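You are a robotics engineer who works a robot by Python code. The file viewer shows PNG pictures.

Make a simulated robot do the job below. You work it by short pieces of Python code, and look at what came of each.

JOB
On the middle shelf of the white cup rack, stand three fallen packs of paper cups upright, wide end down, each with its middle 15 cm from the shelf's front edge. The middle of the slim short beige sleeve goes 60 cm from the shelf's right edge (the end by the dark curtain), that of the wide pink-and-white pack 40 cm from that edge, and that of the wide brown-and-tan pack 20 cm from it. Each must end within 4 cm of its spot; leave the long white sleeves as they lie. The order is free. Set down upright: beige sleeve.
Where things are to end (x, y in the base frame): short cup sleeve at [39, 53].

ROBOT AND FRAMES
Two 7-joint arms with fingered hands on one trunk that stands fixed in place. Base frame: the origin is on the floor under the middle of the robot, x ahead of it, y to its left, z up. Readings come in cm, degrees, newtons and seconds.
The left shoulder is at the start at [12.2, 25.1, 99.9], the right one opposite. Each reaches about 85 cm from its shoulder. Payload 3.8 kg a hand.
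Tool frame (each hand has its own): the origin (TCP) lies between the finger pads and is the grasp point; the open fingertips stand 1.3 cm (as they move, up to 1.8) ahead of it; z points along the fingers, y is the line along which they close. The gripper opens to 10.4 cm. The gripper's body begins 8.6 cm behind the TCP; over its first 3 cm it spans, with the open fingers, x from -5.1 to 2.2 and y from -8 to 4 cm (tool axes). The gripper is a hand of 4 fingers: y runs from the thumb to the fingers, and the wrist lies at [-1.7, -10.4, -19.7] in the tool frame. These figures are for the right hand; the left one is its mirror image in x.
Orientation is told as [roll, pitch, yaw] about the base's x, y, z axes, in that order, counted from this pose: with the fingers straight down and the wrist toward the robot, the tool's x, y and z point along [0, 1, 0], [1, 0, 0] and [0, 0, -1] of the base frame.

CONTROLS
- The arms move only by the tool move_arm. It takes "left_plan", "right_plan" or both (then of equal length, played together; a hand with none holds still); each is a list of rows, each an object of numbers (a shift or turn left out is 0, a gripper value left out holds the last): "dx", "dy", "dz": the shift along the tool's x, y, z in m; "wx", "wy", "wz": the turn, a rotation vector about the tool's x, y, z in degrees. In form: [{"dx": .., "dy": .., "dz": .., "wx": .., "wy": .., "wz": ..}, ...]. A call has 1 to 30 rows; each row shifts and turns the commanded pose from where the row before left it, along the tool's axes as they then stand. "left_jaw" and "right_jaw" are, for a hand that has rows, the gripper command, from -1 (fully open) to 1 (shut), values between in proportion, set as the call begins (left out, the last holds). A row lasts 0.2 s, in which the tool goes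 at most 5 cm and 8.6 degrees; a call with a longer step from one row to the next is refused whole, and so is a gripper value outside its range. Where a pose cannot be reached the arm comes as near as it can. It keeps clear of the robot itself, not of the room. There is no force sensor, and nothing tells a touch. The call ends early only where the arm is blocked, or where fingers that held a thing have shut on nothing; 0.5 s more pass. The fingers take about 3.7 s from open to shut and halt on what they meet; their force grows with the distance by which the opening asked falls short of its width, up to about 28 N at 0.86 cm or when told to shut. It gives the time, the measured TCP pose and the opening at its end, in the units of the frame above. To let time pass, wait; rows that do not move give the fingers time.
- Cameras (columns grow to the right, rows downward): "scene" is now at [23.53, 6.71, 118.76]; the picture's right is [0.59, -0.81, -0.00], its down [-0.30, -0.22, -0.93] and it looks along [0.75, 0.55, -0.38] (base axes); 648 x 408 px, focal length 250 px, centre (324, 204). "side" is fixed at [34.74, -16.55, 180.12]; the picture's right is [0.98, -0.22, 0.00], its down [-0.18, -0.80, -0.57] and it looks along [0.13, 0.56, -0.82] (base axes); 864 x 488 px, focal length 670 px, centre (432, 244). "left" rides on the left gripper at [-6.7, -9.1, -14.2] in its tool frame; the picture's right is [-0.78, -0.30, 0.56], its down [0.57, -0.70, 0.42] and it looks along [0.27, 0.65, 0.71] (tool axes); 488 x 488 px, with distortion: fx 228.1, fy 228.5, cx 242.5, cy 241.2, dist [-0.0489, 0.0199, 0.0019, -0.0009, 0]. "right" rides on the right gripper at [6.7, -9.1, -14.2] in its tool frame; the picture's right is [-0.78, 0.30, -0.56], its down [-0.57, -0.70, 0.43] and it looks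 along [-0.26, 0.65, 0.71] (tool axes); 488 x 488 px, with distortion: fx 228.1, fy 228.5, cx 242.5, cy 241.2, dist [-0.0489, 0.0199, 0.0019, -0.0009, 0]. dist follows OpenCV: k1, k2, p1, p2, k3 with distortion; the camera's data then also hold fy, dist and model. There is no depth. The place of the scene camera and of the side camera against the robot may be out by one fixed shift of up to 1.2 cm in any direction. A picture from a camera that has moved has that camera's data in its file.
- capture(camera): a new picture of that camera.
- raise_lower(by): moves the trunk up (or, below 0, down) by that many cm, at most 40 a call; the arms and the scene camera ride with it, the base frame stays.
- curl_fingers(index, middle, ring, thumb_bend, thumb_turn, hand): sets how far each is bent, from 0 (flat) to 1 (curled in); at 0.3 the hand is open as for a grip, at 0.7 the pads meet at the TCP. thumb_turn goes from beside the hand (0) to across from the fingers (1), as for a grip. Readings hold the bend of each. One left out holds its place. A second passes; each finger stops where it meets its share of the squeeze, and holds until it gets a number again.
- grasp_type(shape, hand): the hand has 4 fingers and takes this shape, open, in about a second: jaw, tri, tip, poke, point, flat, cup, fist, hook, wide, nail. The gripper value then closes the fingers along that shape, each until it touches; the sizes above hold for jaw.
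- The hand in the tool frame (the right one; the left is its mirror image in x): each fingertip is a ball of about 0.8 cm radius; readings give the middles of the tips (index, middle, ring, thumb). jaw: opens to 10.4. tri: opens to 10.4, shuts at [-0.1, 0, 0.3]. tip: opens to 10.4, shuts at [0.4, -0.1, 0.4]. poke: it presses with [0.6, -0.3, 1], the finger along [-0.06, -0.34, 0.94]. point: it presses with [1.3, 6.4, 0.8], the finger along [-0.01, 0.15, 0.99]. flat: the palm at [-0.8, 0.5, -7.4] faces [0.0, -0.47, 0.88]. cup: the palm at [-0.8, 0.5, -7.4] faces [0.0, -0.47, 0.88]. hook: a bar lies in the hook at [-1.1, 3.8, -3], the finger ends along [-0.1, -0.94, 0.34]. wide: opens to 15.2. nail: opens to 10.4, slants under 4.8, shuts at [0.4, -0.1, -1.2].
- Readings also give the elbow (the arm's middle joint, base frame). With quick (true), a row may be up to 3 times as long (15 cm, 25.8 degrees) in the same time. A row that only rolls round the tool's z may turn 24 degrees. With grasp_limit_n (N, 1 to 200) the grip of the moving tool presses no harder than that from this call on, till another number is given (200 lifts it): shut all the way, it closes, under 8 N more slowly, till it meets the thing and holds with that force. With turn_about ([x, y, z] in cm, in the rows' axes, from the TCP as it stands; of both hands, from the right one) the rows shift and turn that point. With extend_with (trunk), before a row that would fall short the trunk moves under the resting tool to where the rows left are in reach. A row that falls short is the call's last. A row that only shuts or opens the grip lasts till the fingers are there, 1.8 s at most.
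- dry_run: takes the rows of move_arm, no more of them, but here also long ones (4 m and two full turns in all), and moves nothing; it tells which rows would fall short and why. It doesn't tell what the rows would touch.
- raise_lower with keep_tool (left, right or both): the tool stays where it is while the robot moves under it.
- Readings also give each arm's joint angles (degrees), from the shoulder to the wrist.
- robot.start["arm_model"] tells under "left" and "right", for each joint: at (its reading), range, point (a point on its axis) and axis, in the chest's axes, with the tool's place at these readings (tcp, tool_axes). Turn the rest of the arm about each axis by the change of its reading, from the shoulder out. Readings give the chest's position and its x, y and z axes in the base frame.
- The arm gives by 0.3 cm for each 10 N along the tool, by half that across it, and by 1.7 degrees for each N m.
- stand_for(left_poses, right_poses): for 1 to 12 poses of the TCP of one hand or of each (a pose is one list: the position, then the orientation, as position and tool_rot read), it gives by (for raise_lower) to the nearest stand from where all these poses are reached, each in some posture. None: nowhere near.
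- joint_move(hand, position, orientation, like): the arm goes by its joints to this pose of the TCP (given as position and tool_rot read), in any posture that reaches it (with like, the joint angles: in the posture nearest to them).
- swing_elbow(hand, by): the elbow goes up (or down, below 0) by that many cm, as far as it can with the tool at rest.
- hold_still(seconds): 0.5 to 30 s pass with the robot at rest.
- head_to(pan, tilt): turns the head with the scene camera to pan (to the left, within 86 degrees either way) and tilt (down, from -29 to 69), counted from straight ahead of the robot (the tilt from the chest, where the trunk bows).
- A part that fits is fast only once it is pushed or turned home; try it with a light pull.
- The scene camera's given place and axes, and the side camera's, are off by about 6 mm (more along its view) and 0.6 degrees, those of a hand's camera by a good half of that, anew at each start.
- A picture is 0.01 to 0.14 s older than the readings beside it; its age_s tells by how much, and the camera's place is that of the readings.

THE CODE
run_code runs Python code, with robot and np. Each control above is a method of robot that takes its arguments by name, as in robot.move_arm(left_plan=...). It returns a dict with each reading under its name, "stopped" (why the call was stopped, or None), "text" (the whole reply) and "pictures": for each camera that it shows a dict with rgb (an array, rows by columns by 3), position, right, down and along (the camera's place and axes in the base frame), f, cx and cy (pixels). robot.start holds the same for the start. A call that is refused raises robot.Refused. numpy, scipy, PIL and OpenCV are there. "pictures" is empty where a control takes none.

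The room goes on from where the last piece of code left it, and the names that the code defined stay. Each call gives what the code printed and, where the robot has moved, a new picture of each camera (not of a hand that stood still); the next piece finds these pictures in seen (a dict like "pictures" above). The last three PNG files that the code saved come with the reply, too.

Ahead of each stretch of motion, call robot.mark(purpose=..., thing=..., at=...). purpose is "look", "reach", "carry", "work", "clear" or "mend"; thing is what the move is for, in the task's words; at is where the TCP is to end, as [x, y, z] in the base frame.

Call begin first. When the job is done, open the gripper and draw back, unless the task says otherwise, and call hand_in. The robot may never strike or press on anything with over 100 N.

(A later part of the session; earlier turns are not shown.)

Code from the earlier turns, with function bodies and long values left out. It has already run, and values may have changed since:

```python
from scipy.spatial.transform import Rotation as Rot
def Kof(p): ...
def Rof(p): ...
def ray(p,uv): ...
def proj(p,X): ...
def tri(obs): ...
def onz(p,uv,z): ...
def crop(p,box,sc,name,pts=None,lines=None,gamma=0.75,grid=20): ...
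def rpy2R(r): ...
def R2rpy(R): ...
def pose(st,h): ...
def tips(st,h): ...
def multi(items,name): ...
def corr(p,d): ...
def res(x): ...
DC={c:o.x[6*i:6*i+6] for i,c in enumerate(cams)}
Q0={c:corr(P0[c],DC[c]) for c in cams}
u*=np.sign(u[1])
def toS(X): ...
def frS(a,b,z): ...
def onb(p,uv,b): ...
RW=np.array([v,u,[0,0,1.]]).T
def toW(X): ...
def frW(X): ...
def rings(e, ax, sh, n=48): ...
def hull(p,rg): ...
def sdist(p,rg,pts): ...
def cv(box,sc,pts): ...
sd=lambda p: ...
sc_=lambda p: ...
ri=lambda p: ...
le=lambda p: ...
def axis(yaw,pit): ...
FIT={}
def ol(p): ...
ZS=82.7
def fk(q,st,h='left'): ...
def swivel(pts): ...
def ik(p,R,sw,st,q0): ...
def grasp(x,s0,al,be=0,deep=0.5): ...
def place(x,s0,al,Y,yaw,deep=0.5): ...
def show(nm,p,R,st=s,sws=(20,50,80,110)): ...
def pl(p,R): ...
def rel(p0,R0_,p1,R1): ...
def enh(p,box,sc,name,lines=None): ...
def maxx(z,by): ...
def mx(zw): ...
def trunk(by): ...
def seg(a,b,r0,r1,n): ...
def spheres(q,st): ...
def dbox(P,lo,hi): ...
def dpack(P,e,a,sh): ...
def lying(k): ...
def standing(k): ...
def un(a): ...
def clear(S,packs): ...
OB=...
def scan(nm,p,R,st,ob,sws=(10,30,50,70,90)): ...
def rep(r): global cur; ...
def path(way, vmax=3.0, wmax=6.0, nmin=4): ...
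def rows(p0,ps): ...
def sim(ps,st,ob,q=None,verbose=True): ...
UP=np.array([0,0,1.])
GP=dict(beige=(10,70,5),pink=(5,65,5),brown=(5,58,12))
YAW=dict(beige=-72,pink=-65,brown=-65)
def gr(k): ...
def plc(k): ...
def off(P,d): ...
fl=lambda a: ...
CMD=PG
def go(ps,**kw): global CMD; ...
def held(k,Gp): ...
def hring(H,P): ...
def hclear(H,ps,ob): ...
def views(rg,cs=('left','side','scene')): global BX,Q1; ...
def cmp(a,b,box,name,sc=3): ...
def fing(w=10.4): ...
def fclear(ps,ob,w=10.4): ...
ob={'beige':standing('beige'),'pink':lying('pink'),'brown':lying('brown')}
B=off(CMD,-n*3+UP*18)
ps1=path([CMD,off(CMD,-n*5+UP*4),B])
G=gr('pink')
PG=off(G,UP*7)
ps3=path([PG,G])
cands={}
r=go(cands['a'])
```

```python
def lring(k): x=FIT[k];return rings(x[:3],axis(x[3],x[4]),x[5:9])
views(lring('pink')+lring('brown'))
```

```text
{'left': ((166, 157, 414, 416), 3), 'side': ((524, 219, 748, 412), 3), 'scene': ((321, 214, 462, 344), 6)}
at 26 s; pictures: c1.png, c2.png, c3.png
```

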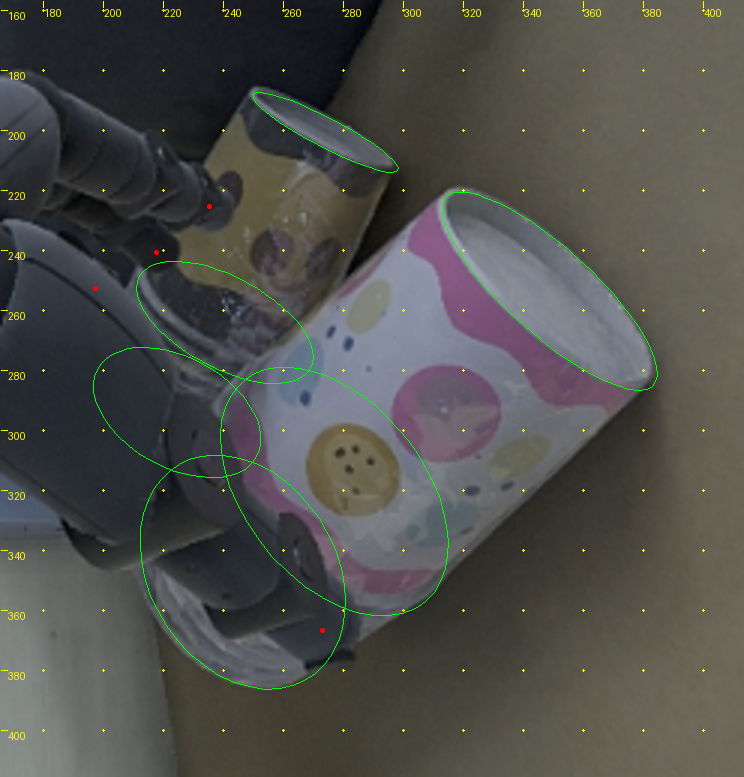

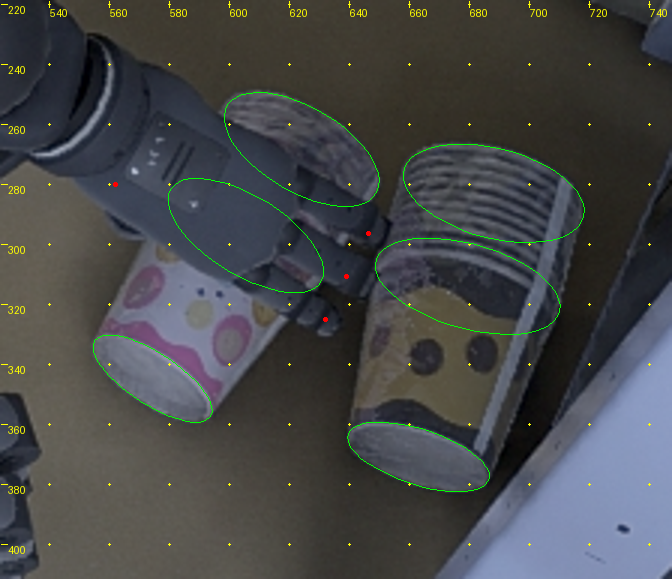

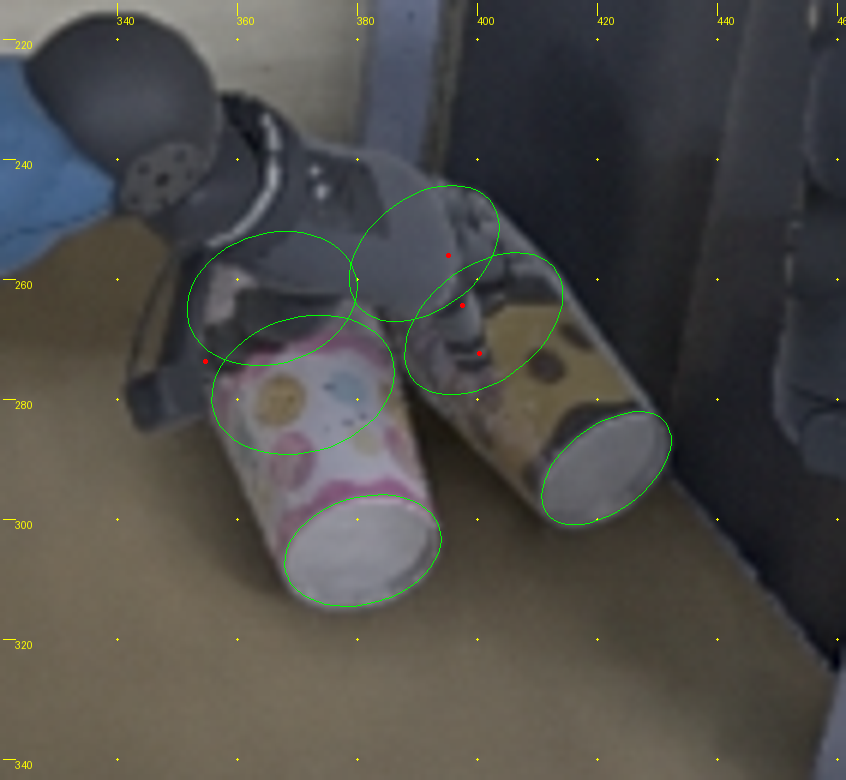

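```python
r=go(path([CMD,G],vmax=2.0))
if r['stopped'] is None and np.linalg.norm(pose(r,'left')[0]-G[0])<0.4:
    r=robot.move_arm(left_plan=[{}],left_jaw=1,grasp_limit_n=14);rep(r)
```

```text
t 28.0 stopped None | TCP W [18.81 18.84 86.45] rpy [30.9, -5.0, -49.0] width 10.39 
 q [63.2, 39.5, -55.8, 80.1, 47.3, -46.3, -21.3] elbow W [  0.9   59.79 102.04] sw 66 chest [5.1, 0.14, 115.4] 
 bend [0.3, 0.3, 0.3, 0.3, 0.97] tips [[-1.18, 5.95, 0.26], [1.17, 5.88, 0.39], [3.51, 5.86, 0.01], [-0.01, -6.21, 0.03]]
 err [0.06 0.03 0.02] 0.08
t 29.9 stopped None | TCP W [18.81 18.86 86.5 ] rpy [30.9, -5.0, -49.0] width 8.49 
 q [63.3, 39.5, -55.8, 80.1, 47.4, -46.4, -21.3] elbow W [  0.9   59.79 102.04] sw 66 chest [5.09, 0.14, 115.4] 
 bend [0.37, 0.4, 0.38, 0.38, 0.98] tips [[-1.13, 4.68, 0.54], [1.06, 4.6, 0.39], [3.39, 4.96, 0.02], [-0.1, -4.61, 0.4]]
at 30 s; pictures: scene, left, side
```

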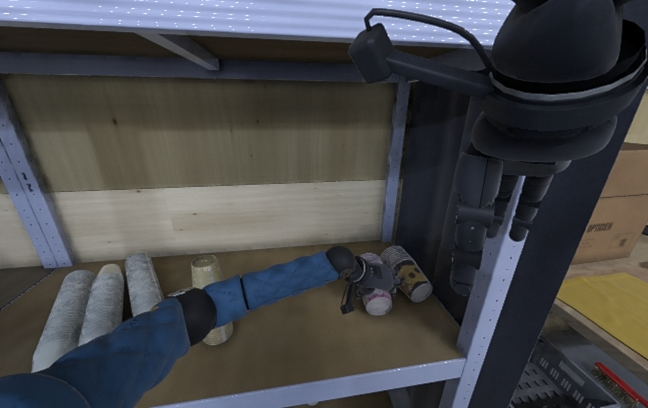

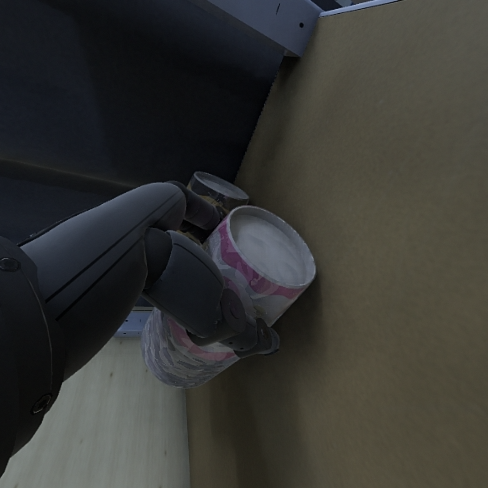

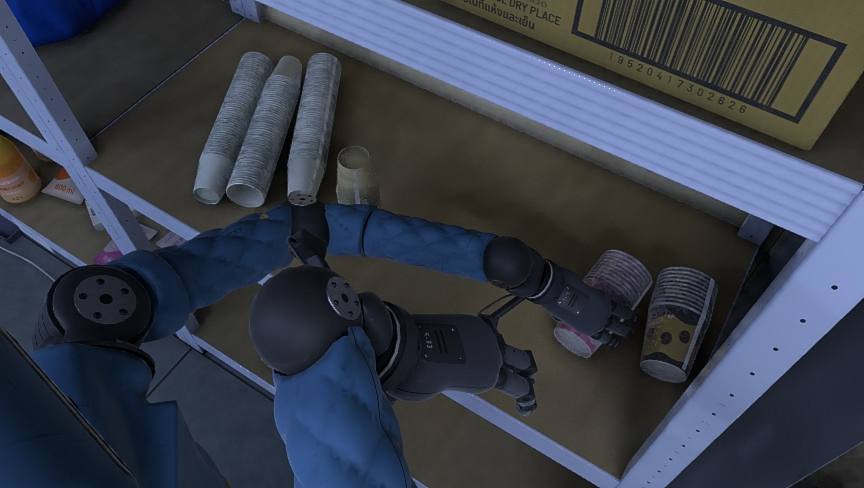

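```python
views(lring('pink')+lring('brown'),('left','side'))
H=held('pink',pose(cur,'left'));PL=plc('pink')
ps=path([G,off(G,UP*12+u*1),off(PL,UP*6-u*3),off(PL,UP*2.5)])
sim(ps,cur,OB['pink']);hclear(H,ps,OB['pink']);fclear(ps,OB['pink'],8)
for P in ps[:8]: hclear(H,[P],OB['pink'])
print(robot.dry_run(left_plan=rows(CMD,ps+[PL]))['text'])
```

```text
{'left': ((113, 143, 346, 425), 3), 'side': ((524, 219, 748, 412), 3)}
sim n 26 q [  5.  23.  12. 132.   1. -66.  98.] sw 25 E [-17.44  71.04  85.77] jm 12 {'shelf': 6.6, 'beige': 4.1, 'brown': 8.3}
held low [0.9, 2.7, 4.4, 5.2, 5.5, 5.6, 5.6, 5.5, 5.4, 5.2, 4.9, 4.7, 4.4, 4.2, 4.0, 3.8, 3.6, 3.5, 3.4, 3.4, 3.4, 3.4, 3.4, 3.3, 3.0, 2.6] {'shelf': 0.9, 'brown': 1.3}
hand bro2.8 bro4.1 bro5.9 bro7.3 she8.1 she8.6 she9.0 she9.4 she9.7 she10.0 she10.3 she10.6 she10.8 bei10.5 bei10.3 bei10.2 bei10.2 bei10.2 bei10.1 bei10.2 bei10.0 bei9.7 bei9.3 bei8.1 bei7.1 bei6.3
held low [0.9] {'shelf': 0.9, 'brown': 1.3}
held low [2.7] {'shelf': 2.7, 'brown': 2.3}
held low [4.4] {'shelf': 4.4, 'brown': 4.3}
held low [5.2] {'shelf': 5.2, 'brown': 5.9}
held low [5.5] {'shelf': 5.5, 'brown': 7.4}
held low [5.6] {'shelf': 5.6, 'brown': 8.8}
held low [5.6] {'shelf': 5.6}
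held low [5.5] {'shelf': 5.5}
every row is in reach
left fingertips at the last pose, as now bent (base frame): [[56.3, 43.4, 94.6], [55.2, 43.7, 92.7], [54.1, 44.5, 90.8], [52.6, 34.9, 93.8]]
at 30 s; pictures: scene, side, c1.png, c2.png
```

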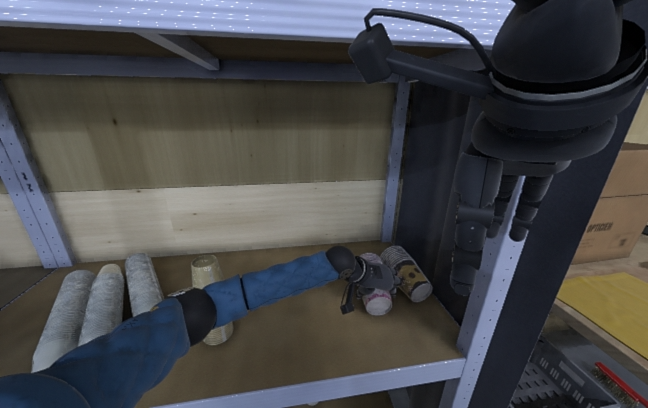

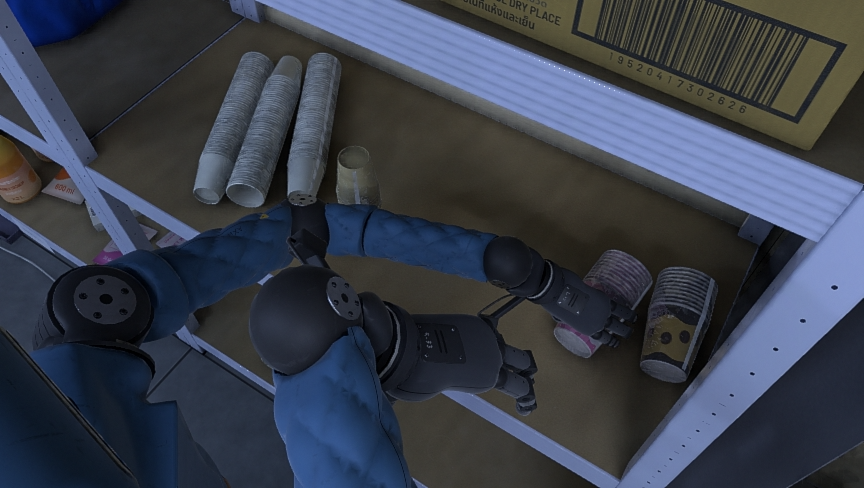

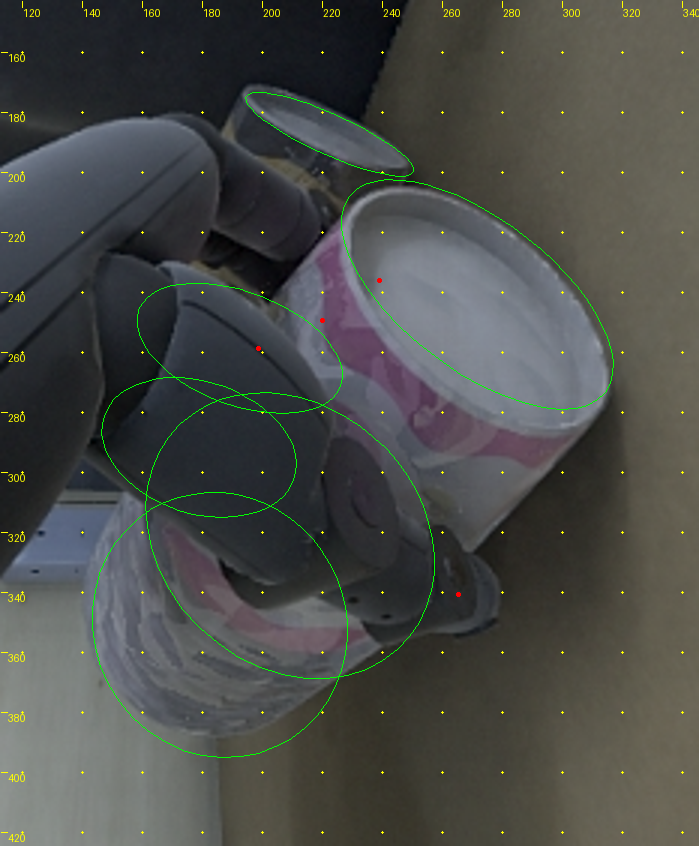

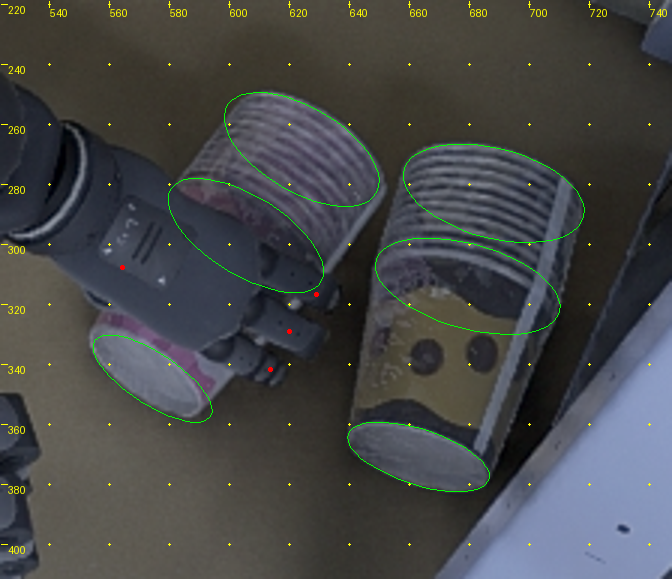

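```python
def place_for(H,Pn,Y):
    a=Pn[1]@H[1];c=np.cross(a,-UP);ang=np.arctan2(np.linalg.norm(c),a@-UP)
    R=Rot.from_rotvec(un(c)*ang).as_matrix()@Pn[1]
    return frW([15,Y,ZS+H[2][3]])-R@H[0],R
x=FIT['pink'].copy();x[3]-=2.3;x[:3]+=u*0.22
Gp=pose(cur,'left');H=(Gp[1].T@(x[:3]-Gp[0]),Gp[1].T@axis(x[3],x[4]),x[5:9])
PL=place_for(H,plc('pink'),40)
ps=path([G,off(G,UP*12+u*2),off(PL,UP*7-u*3),off(PL,UP*2.5)])
sim(ps,cur,OB['pink']);hclear(H,ps,OB['pink'])
before=seen['left']['rgb'].copy()
robot.mark(purpose='carry',thing='wide pink-and-white pack',at=fl(PL[0]))
r=go(ps)
```

```text
sim n 26 q [  5.  26.  11. 132.   3. -68. 102.] sw 28 E [-16.62  71.83  86.32] jm 12 {'shelf': 6.8, 'beige': 4.0, 'brown': 8.4}
held low [0.9, 2.7, 4.4, 5.3, 5.7, 5.8, 5.9, 5.8, 5.7, 5.5, 5.3, 5.0, 4.8, 4.6, 4.4, 4.2, 4.0, 3.9, 3.8, 3.8, 3.7, 3.7, 3.7, 3.5, 3.1, 2.5] {'shelf': 0.9, 'brown': 1.0}
t 35.6 stopped None | TCP W [14.98 39.95 96.35] rpy [-64.7, 2.1, 70.1] width 8.43 
 q [4.6, 26.3, 11.2, 133.3, 2.7, -68.4, 102.2] elbow W [-16.33  72.1   86.38] sw 29 chest [5.02, 0.08, 115.42] 
 bend [0.37, 0.41, 0.39, 0.39, 0.99] tips [[-1.13, 4.68, 0.54], [1.12, 4.46, 0.49], [3.48, 4.8, 0.04], [-0.05, -4.74, 0.39]]
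 err [-0.08  0.17  0.06] 0.23
at 36 s; pictures: scene, left, side
```

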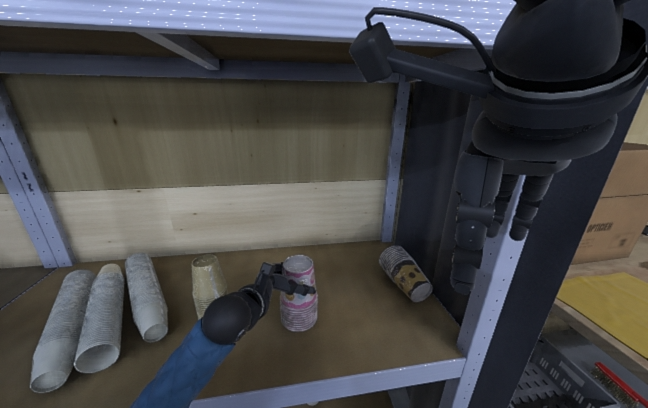

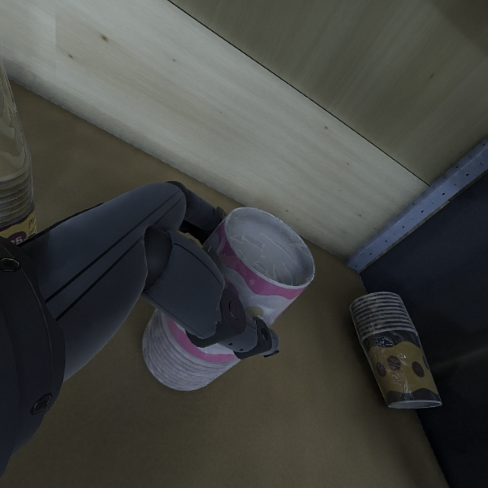

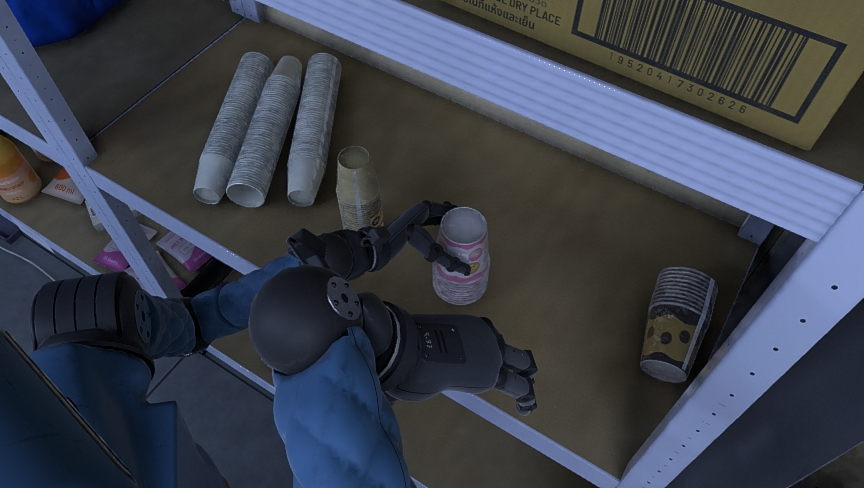

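```python
views(hring(H,pose(cur,'left')),('side','scene'))
cmp(before,seen['left']['rgb'],(120,160,360,410),'c3.png')
```

```text
{'side': ((403, 174, 521, 334), 5), 'scene': ((250, 222, 347, 359), 6)}
at 36 s; pictures: c1.png, c2.png, c3.png
```

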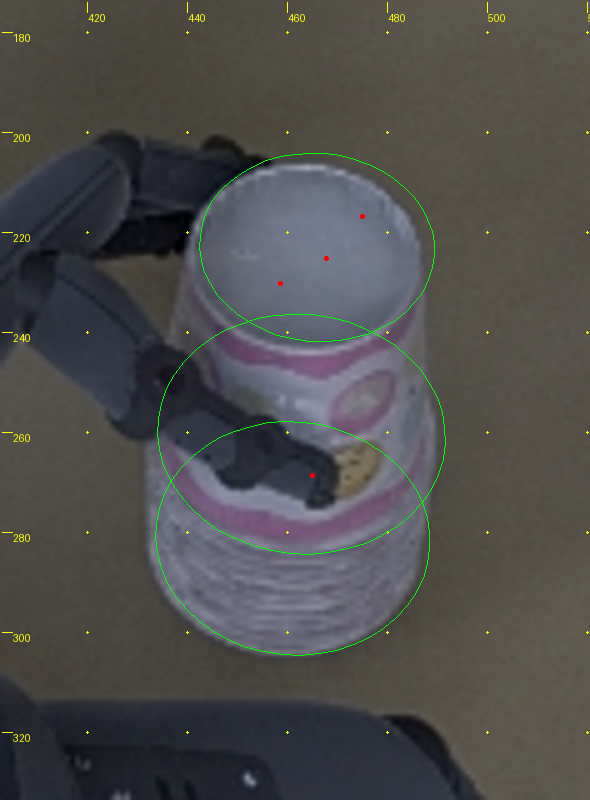

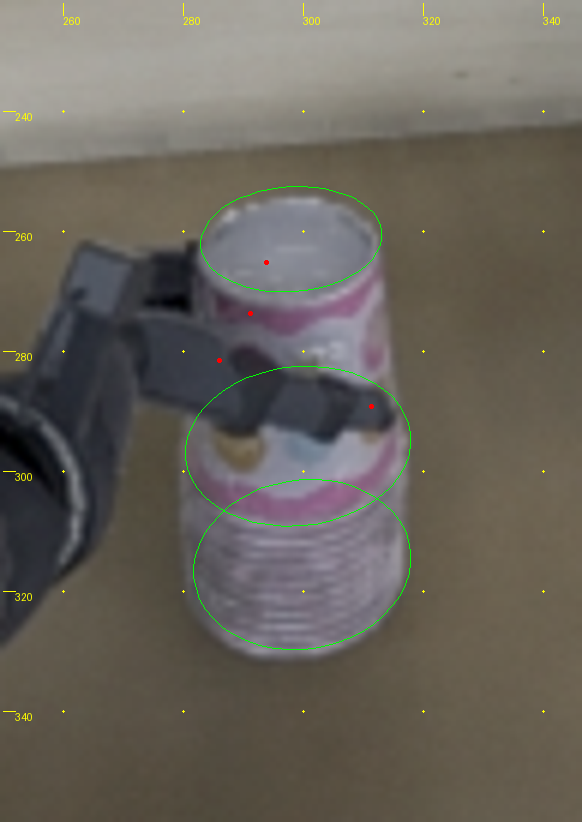

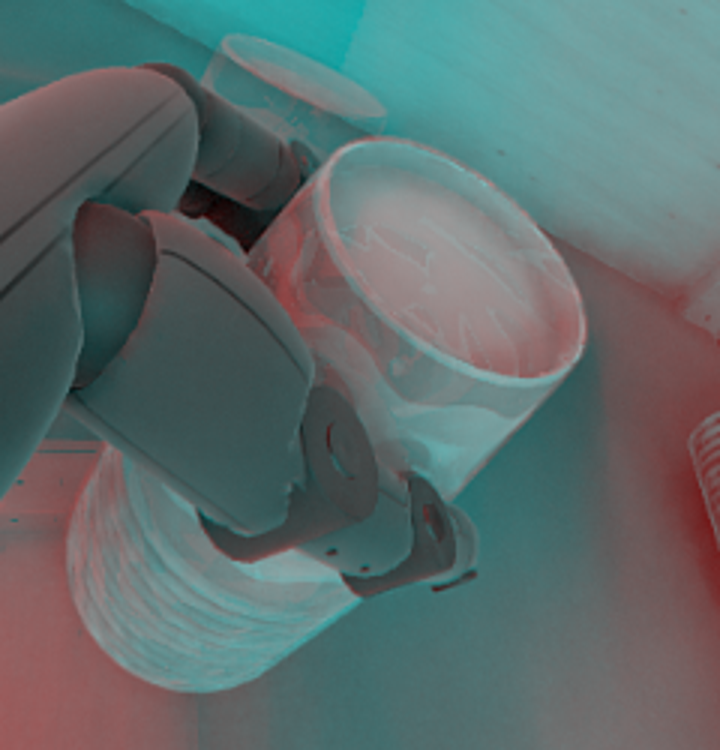

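```python
before=seen['left']['rgb'].copy()
r=go([off(PL,UP*d) for d in (1.7,0.9,0.4,0.05,-0.15)])
ob={'beige':standing('beige'),'pink':standing('pink'),'brown':lying('brown')}
n=axis(YAW['pink'],0)
B=off(CMD,-n*1.5+UP*13)
ps1=path([CMD,off(CMD,-n*1.5+UP*4),B]);q=sim(ps1,cur,ob);fclear(ps1,ob)
G=gr('brown');PG=off(G,UP*7+u*0.7);ps3=path([PG,G],vmax=2)
cands={}
for nm,way in {'a':[B,(frW([17,26,108]),B[1]),off(G,UP*17+u*3),PG],
               'b':[B,(frW([20,28,108]),B[1]),off(G,UP*16+u*2),PG]}.items():
    ps2=path(way,vmax=3.3,wmax=6.5);cands[nm]=ps2;print(nm);q2=sim(ps2,cur,ob,q);fclear(ps2,ob);q2=sim(ps3,cur,OB['brown'],q2);fclear(ps3,OB['brown']);fclear(ps3,ob)
```

```text
t 37.1 stopped None | TCP W [14.96 39.86 94.16] rpy [-65.0, 1.8, 70.0] width 8.43 
 q [1.8, 25.4, 10.6, 130.9, 0.6, -63.1, 103.3] elbow W [-17.94  73.05  86.15] sw 29 chest [4.89, 0.08, 115.45] 
 bend [0.37, 0.41, 0.39, 0.38, 0.97] tips [[-1.09, 4.8, 0.61], [1.12, 4.46, 0.49], [3.43, 4.78, 0.16], [-0.22, -4.72, 0.34]]
 err [-0.11  0.08  0.52] 0.48
sim n 7 q [ 19.  35.  14. 139.  14. -88. 103.] sw 30 E [-9.24 70.84 90.36] jm 5 {'shelf': 6.3, 'beige': 5.6, 'pink': 1.4}
hand pin0.7 pin1.0 pin1.4 pin1.8 pin2.4 pin3.5 pin4.2
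a
sim n 24 q [ 78.  18. -62.  52.  30. -41.  -5.] sw 63 E [ -1.65  47.11 106.33] jm 6 {'shelf': 5.6, 'post': 9.8, 'curt': 5.3, 'beige': 6.5, 'pink': 7.4, 'brown': 7.6}
hand pin4.0 pin4.0 pin4.8 pin6.2 pin7.7 pin8.7 pin8.8 pin9.0 pin9.2 pin9.6 pin10.1 pin10.6 pin11.2 pin11.7 pin12.3 cur11.4 cur10.0 cur8.6 cur7.3 cur6.0 cur4.7 cur3.3 cur2.4 cur2.1
sim n 6 q [ 74.  13. -63.  40.  26. -31.  -4.] sw 63 E [ -3.83  45.17 104.06] jm 36 {'shelf': 6.9, 'post': 9.1, 'curt': 4.6, 'pink': 6.8}
hand cur2.0 cur1.9 cur1.7 cur1.5 cur1.4 she1.2
hand cur2.0 cur1.9 bro1.2 bro0.8 bro0.8 bro0.7
b
sim n 24 q [ 78.  18. -62.  52.  30. -41.  -5.] sw 63 E [ -1.67  47.11 106.29] jm 7 {'shelf': 5.7, 'post': 9.8, 'curt': 5.3, 'beige': 6.4, 'pink': 7.2, 'brown': 7.6}
hand pin4.1 pin4.3 pin5.2 pin6.7 pin7.9 pin8.2 pin8.3 pin8.4 pin8.6 pin9.0 pin9.4 pin10.0 pin10.6 pin11.1 pin11.7 cur11.5 cur10.0 cur8.6 cur7.2 cur5.9 cur4.6 cur3.2 cur2.3 cur2.1
sim n 6 q [ 74.  13. -63.  40.  26. -31.  -4.] sw 63 E [ -3.85  45.16 104.03] jm 36 {'shelf': 6.9, 'post': 9.1, 'curt': 4.6, 'pink': 6.8}
hand cur2.0 cur1.9 cur1.7 cur1.5 cur1.4 she1.2
hand cur2.0 cur1.9 bro1.2 bro0.8 bro0.8 bro0.7
at 37 s; pictures: scene, left, side
```

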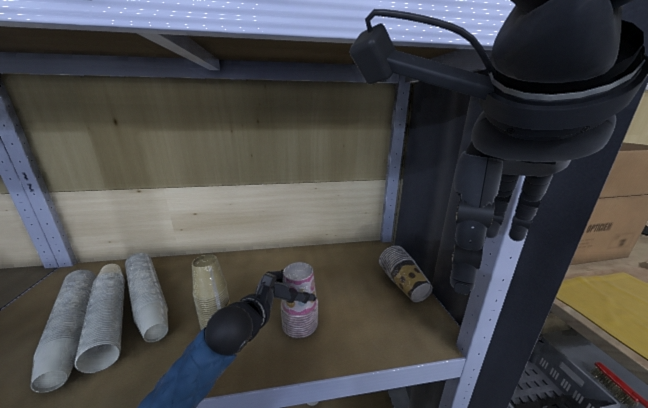

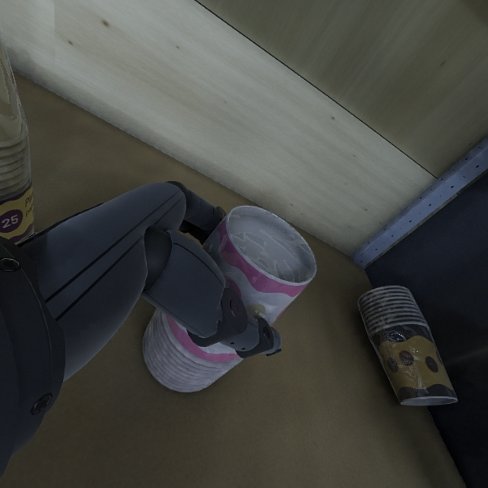

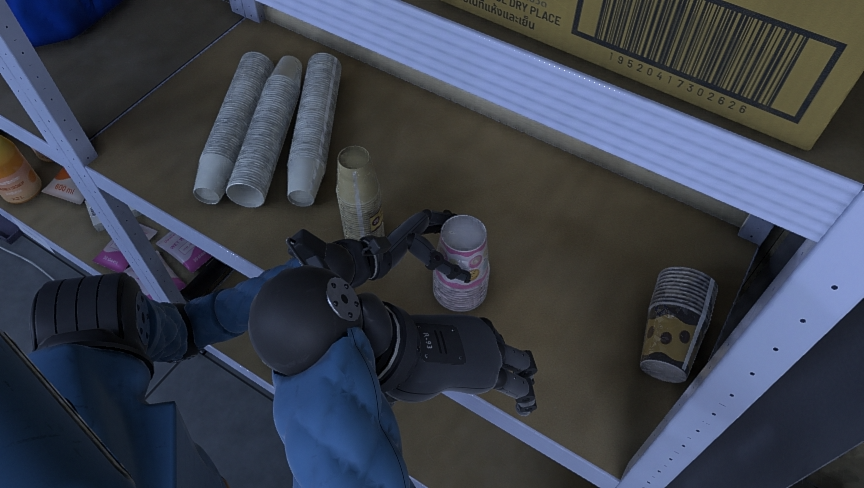

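```python
robot.mark(purpose='clear',thing='wide pink-and-white pack',at=fl(B[0]))
r=robot.move_arm(left_plan=[{}],left_jaw=-1);rep(r)
if r['left_width']>9.9: r=go(ps1)
GP['brown']=(5,58,10);G=gr('brown');PG=off(G,UP*7+u*0.5);ps3=path([PG,G],vmax=2)
ps2=path([B,(frW([19,27,108]),B[1]),off(G,UP*16+u*2),PG],vmax=3.3,wmax=6.5)
q2=sim(ps2,cur,ob);fclear(ps2,ob);q2=sim(ps3,cur,OB['brown'],q2);fclear(ps3,OB['brown']);fclear(ps3,ob)
print(robot.dry_run(left_plan=rows(CMD,ps2+ps3[1::2]))['text'])
```

```text
t 38.7 stopped None | TCP W [15.   39.81 93.6 ] rpy [-64.6, 2.3, 70.1] width 10.33 
 q [1.7, 25.1, 10.4, 130.7, 0.4, -63.0, 103.3] elbow W [-18.04  72.47  85.97] sw 29 chest [4.99, 0.24, 115.41] 
 bend [0.31, 0.3, 0.3, 0.29, 0.98] tips [[-1.14, 5.75, 0.31], [1.03, 5.98, 0.4], [3.5, 5.98, 0.14], [0.01, -6.04, 0.08]]
t 40.6 stopped None | TCP W [ 14.5   41.11 106.69] rpy [-64.6, 2.2, 70.1] width 10.29 
 q [19.0, 35.1, 14.0, 139.9, 14.2, -89.2, 102.5] elbow W [-8.51 70.57 90.44] sw 30 chest [5.03, 0.26, 115.36] 
 bend [0.31, 0.3, 0.3, 0.29, 0.98] tips [[-1.21, 5.73, 0.27], [1.03, 5.98, 0.4], [3.5, 5.98, 0.14], [0.01, -6.04, 0.08]]
 err [ 0.07 -0.03  0.05] 0.28
sim n 24 q [ 79.  17. -62.  50.  31. -43.  -7.] sw 63 E [ -1.81  46.31 106.62] jm 6 {'shelf': 5.4, 'post': 9.3, 'curt': 4.8, 'beige': 6.3, 'pink': 7.4, 'brown': 7.5}
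hand pin4.1 pin4.1 pin5.0 pin6.5 pin7.9 pin8.4 pin8.5 pin8.6 pin8.9 pin9.3 pin9.8 pin10.4 pin11.1 pin11.6 pin12.3 cur11.2 cur9.7 cur8.3 cur6.9 cur5.6 cur4.3 cur2.9 cur2.0 cur1.8
sim n 6 q [ 75.  12. -63.  39.  27. -33.  -6.] sw 63 E [ -3.85  44.66 104.3 ] jm 35 {'shelf': 7.2, 'post': 8.9, 'curt': 4.3, 'pink': 7.1}
hand cur1.7 cur1.6 cur1.5 cur1.4 cur1.3 cur1.3
hand cur1.7 cur1.6 bro1.3 bro0.8 bro0.8 bro0.7
every row is in reach
left fingertips at the last pose, as now bent (base frame): [[86.2, 16.7, 86.2], [87.4, 18.2, 87.6], [88.1, 19.8, 89.2], [77.4, 24.5, 85.1]]
at 41 s; pictures: scene, left, side
```

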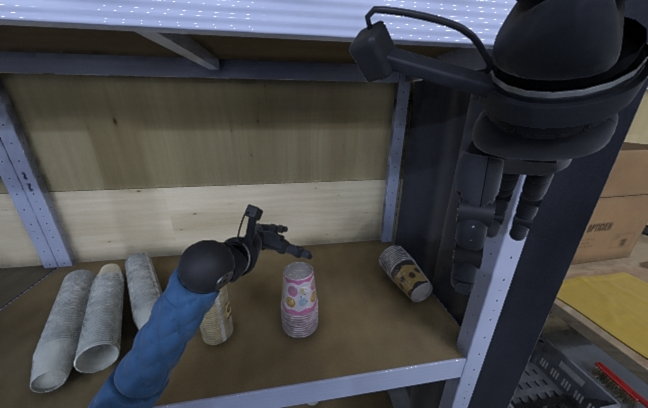

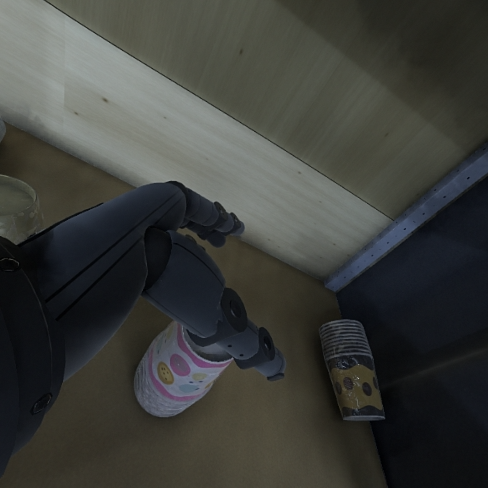

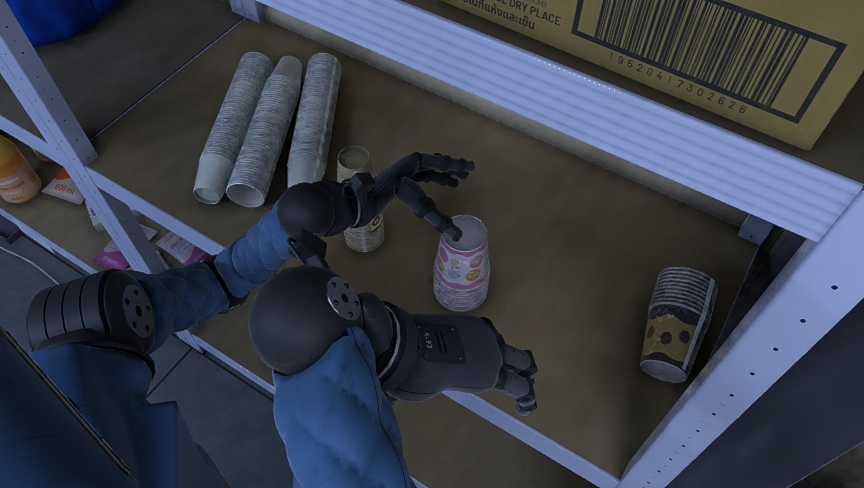

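```python
Q1={c:corr(seen[c],DC[c]) for c in seen}
A=[];b=[]
for p,uv in [(Q0['left'],(298,45)),(Q0['right'],(260,92)),(Q1['left'],(440,361))]:
    o_,r_=ray(p,uv);o_=toW(o_);r_=RW.T@r_;nn=un([-r_[1],r_[0]]);A.append(nn);b.append(nn@o_[:2])
print('fold',np.linalg.lstsq(np.array(A),np.array(b),rcond=None)[:2])
RT=toW(np.vstack([tips(cur,'right'),seen['right']['position']]))
q=np.array(cur['left_joint angles']);m=[]
for P in ps2:
    q=sim([P],cur,ob,q,False);S=spheres(q,cur);m.append((np.linalg.norm(S[:,None,:3]-RT[None],axis=2)-S[:,3:]).min())
print(np.round(m,1))
```

```text
fold (array([24.24, -2.05]), array([0.01]))
[25.4 23.9 21.5 19.6 18.2 17.1 16.2 15.6 15.3 15.1 15.1 15.3 15.6 16.1 16.7 17.4 17.4 17.4 17.5 17.8 18.2 18.1 18.4 18.6]
at 41 s; pictures: none, as the robot has not moved
```

```python
PG=off(G,UP*7+u*1.0)
ps2=path([B,(frW([19,27,108]),B[1]),off(G,UP*16+u*2.5),PG],vmax=3.3,wmax=6.5)
robot.mark(purpose='reach',thing='wide brown-and-tan pack',at=fl(G[0]))
r=go(ps2)
```

```text
t 45.7 stopped None | TCP W [22.11  7.45 93.09] rpy [37.5, -9.6, -37.1] width 10.29 
 q [77.9, 18.5, -60.5, 53.7, 29.4, -45.6, -6.8] elbow W [ -1.44  47.2  105.94] sw 62 chest [5.23, 0.09, 115.21] 
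 bend [0.31, 0.3, 0.3, 0.29, 0.98] tips [[-1.21, 5.73, 0.27], [1.03, 5.98, 0.4], [3.5, 5.98, 0.14], [0.01, -6.04, 0.08]]
 err [ 0.07 -0.13 -0.16] 0.51
at 46 s; pictures: scene, left, side
```

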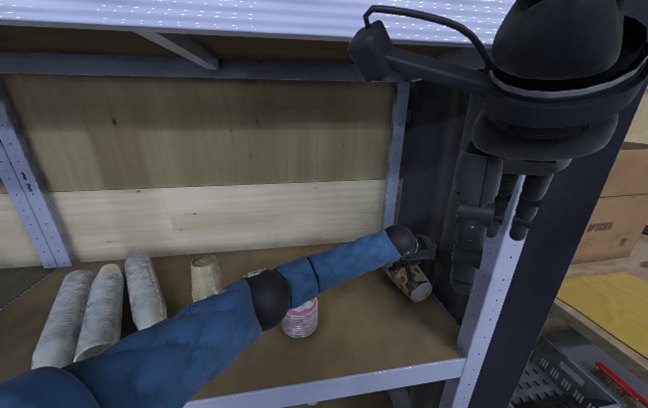

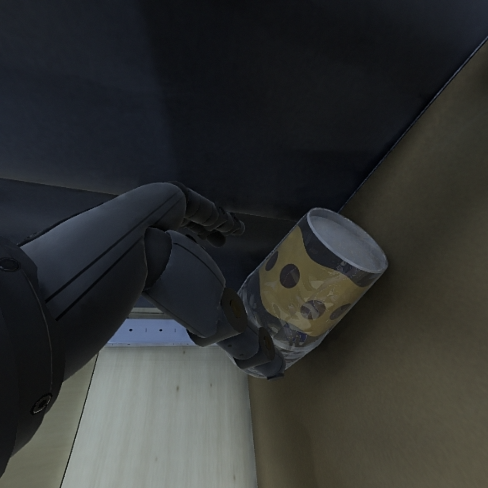

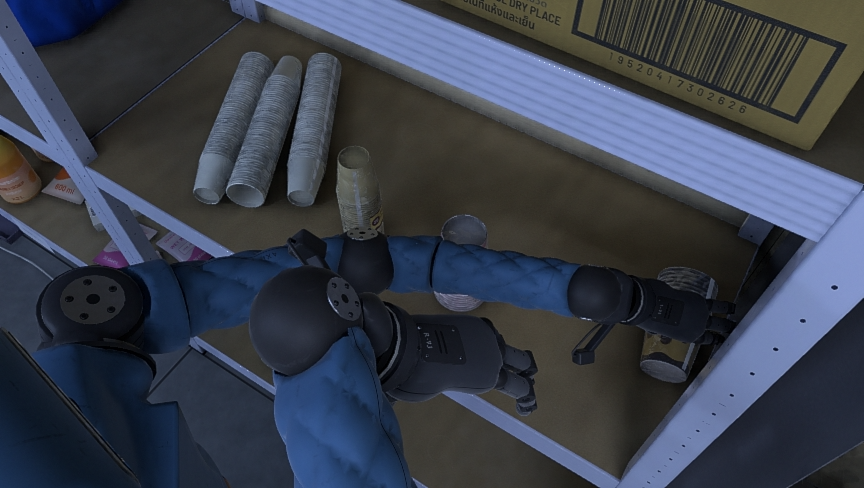

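```python
views(lring('brown'),('left','side','scene'))
G2=off(G,u*0.15)
ps3=path([PG,off(G,UP*4+u*.3),G2],vmax=2);fclear(ps3,OB['brown']);fclear(ps3,ob)
```

```text
{'left': ((193, 180, 419, 408), 3), 'side': ((609, 236, 748, 412), 4), 'scene': ((348, 214, 462, 330), 7)}
hand cur2.1 cur1.9 cur1.7 cur1.5 cur1.4 she1.4
hand cur2.1 cur1.9 bro1.4 bro1.0 bro0.8 bro0.6
at 46 s; pictures: c1.png, c2.png, c3.png
```

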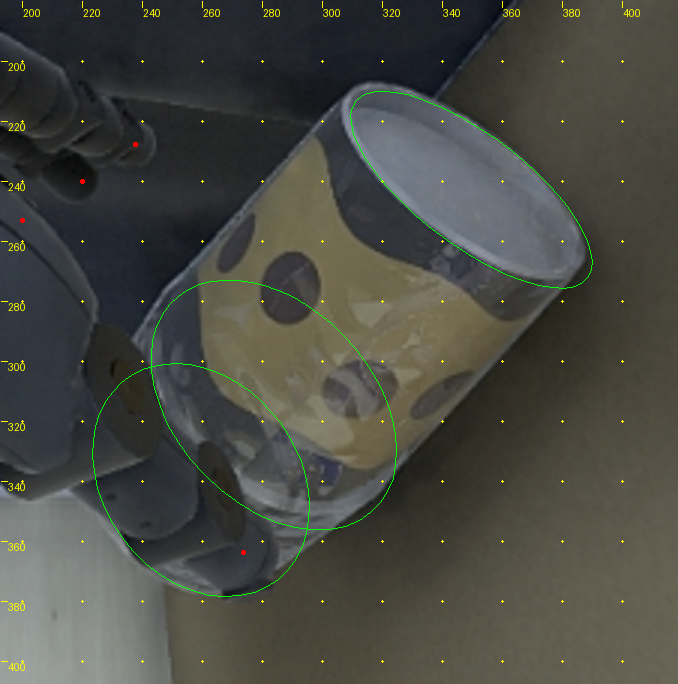

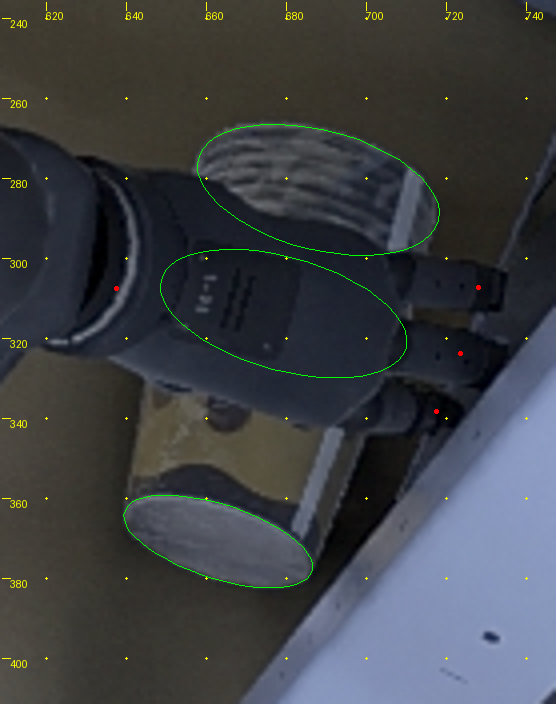

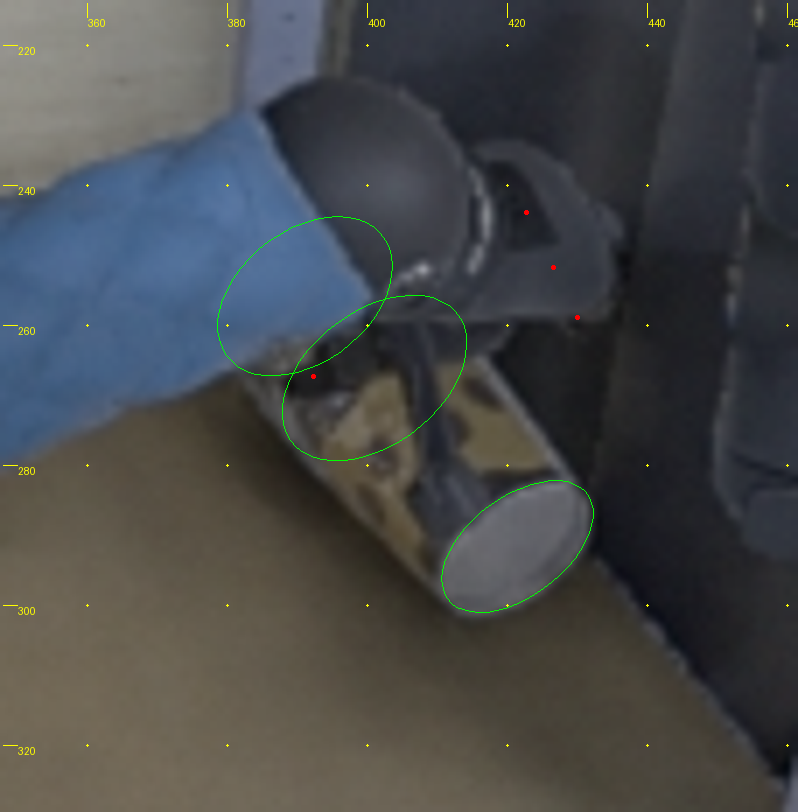

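```python
G2=off(G,u*0.1+UP*0.1)
r=go(path([PG,off(G,UP*4+u*.3),G2],vmax=2))
if r['stopped'] is None and np.linalg.norm(pose(r,'left')[0]-G2[0])<0.45:
    r=robot.move_arm(left_plan=[{}],left_jaw=1,grasp_limit_n=14);rep(r)
```

```text
t 47.9 stopped None | TCP W [22.09  6.66 86.25] rpy [37.5, -9.7, -37.1] width 10.29 
 q [73.7, 13.6, -60.8, 43.1, 25.4, -35.9, -5.8] elbow W [ -3.23  45.4  103.96] sw 61 chest [5.22, 0.09, 115.21] 
 bend [0.31, 0.3, 0.3, 0.29, 0.98] tips [[-1.21, 5.73, 0.27], [1.03, 5.98, 0.4], [3.5, 5.98, 0.14], [0.01, -6.04, 0.08]]
 err [ 0.05 -0.03 -0.1 ] 0.44
t 49.8 stopped None | TCP W [22.08  6.71 86.25] rpy [37.5, -9.7, -37.1] width 8.62 
 q [73.7, 13.7, -60.8, 43.3, 25.3, -36.0, -5.7] elbow W [ -3.23  45.4  103.96] sw 61 chest [5.22, 0.08, 115.21] 
 bend [0.41, 0.41, 0.39, 0.35, 0.98] tips [[-1.08, 4.39, 0.53], [1.13, 4.59, 0.43], [3.3, 4.85, 0.03], [-0.05, -4.78, 0.41]]
at 50 s; pictures: scene, left, side
```

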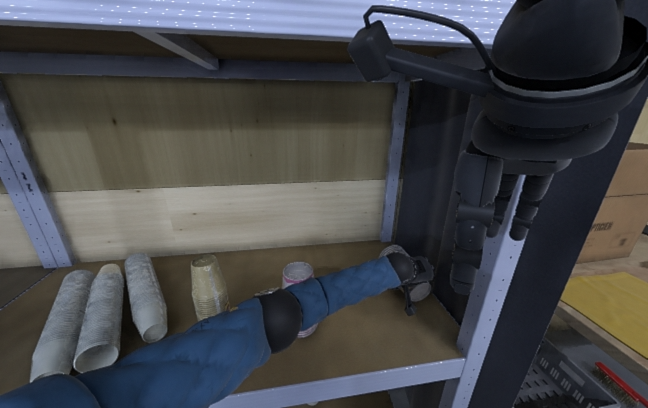

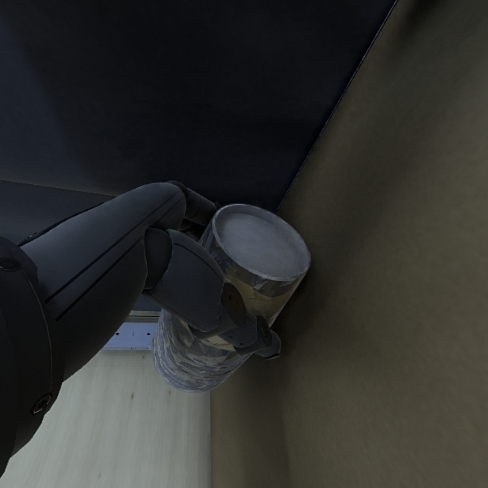

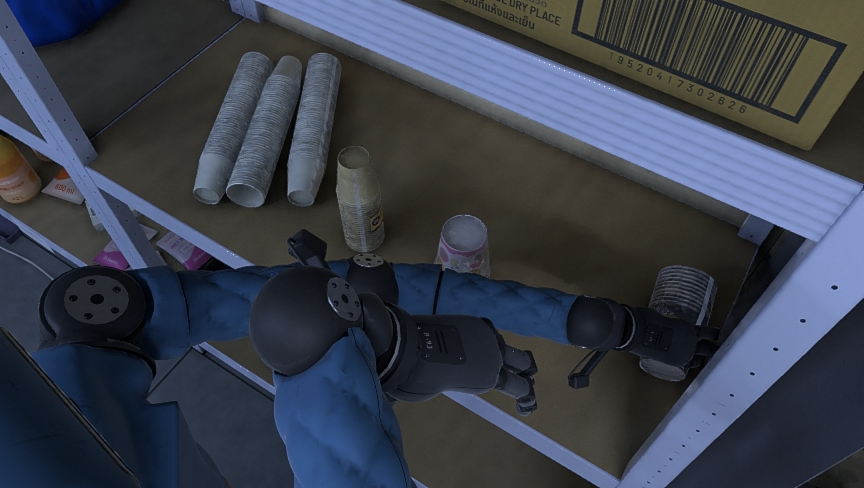

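```python
views(lring('brown'),('left','side'))
H=held('brown',pose(cur,'left'))
for yw in (-55,-65):
    YAW['brown']=yw;PL=place_for(H,plc('brown'),20)
    ps=path([CMD,off(G,UP*10+u*4),off(PL,UP*6-u*3),off(PL,UP*2.5)])
    q=sim(ps+[PL],cur,OB['brown']);hclear(H,ps,OB['brown']);fclear(ps+[PL],OB['brown'],8)
    print(robot.dry_run(left_plan=rows(CMD,ps+[PL]))['text'])
```

```text
{'left': ((125, 172, 343, 421), 3), 'side': ((609, 236, 748, 412), 4)}
sim n 26 q [ 35.   4. -17. 100. -33. -78. 111.] sw 12 E [-14.64  51.57  87.85] jm 27 {'shelf': 6.8, 'post': 9.3, 'curt': 4.8, 'pink': 5.3}
held low [0.7, 2.3, 3.7, 4.2, 4.4, 4.5, 4.4, 4.3, 4.1, 3.9, 3.7, 3.6, 3.4, 3.2, 3.1, 3.0, 2.9, 2.9, 2.9, 3.0, 3.1, 3.1, 3.2, 3.0, 2.5] {'shelf': 0.7, 'curt': 4.8}
hand cur2.4 cur3.3 cur4.3 cur5.2 cur6.0 cur6.8 cur7.7 she8.3 she8.6 she9.0 she9.3 she9.7 pos9.7 pos9.8 pos9.9 pos10.1 pos10.3 pos10.6 pos11.0 pin10.7 pin9.9 pin9.1 pin8.2 pin7.5 pin6.9 pin6.6
every row is in reach
left fingertips at the last pose, as now bent (base frame): [[69.7, 29.3, 94.3], [68.4, 29.7, 92.5], [66.9, 30.2, 90.8], [67.4, 20.3, 93.6]]
sim n 25 q [ 33.   9. -14. 104. -21. -73. 104.] sw 15 E [-13.44  54.21  87.52] jm 32 {'shelf': 6.3, 'post': 9.3, 'curt': 4.8, 'beige': 9.6, 'pink': 5.2}
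held low [0.7, 2.3, 3.7, 4.2, 4.3, 4.3, 4.3, 4.1, 3.9, 3.7, 3.5, 3.4, 3.2, 3.1, 3.0, 2.9, 2.9, 2.9, 3.0, 3.1, 3.1, 3.2, 3.0, 2.5] {'shelf': 0.7, 'curt': 4.8}
hand cur2.4 cur3.3 cur4.3 cur5.2 cur6.1 cur6.9 cur7.8 she8.5 she8.9 she9.3 she9.7 she10.0 she10.4 pin10.5 pin10.3 pin10.2 pin10.1 pin9.8 pin9.6 pin9.4 pin8.9 pin7.9 pin7.0 pin6.4 pin6.1
every row is in reach
left fingertips at the last pose, as now bent (base frame): [[70.3, 28.8, 94.3], [69.2, 29.5, 92.5], [67.8, 30.2, 90.8], [66.5, 20.4, 93.6]]
at 50 s; pictures: scene, side, c1.png, c2.png
```

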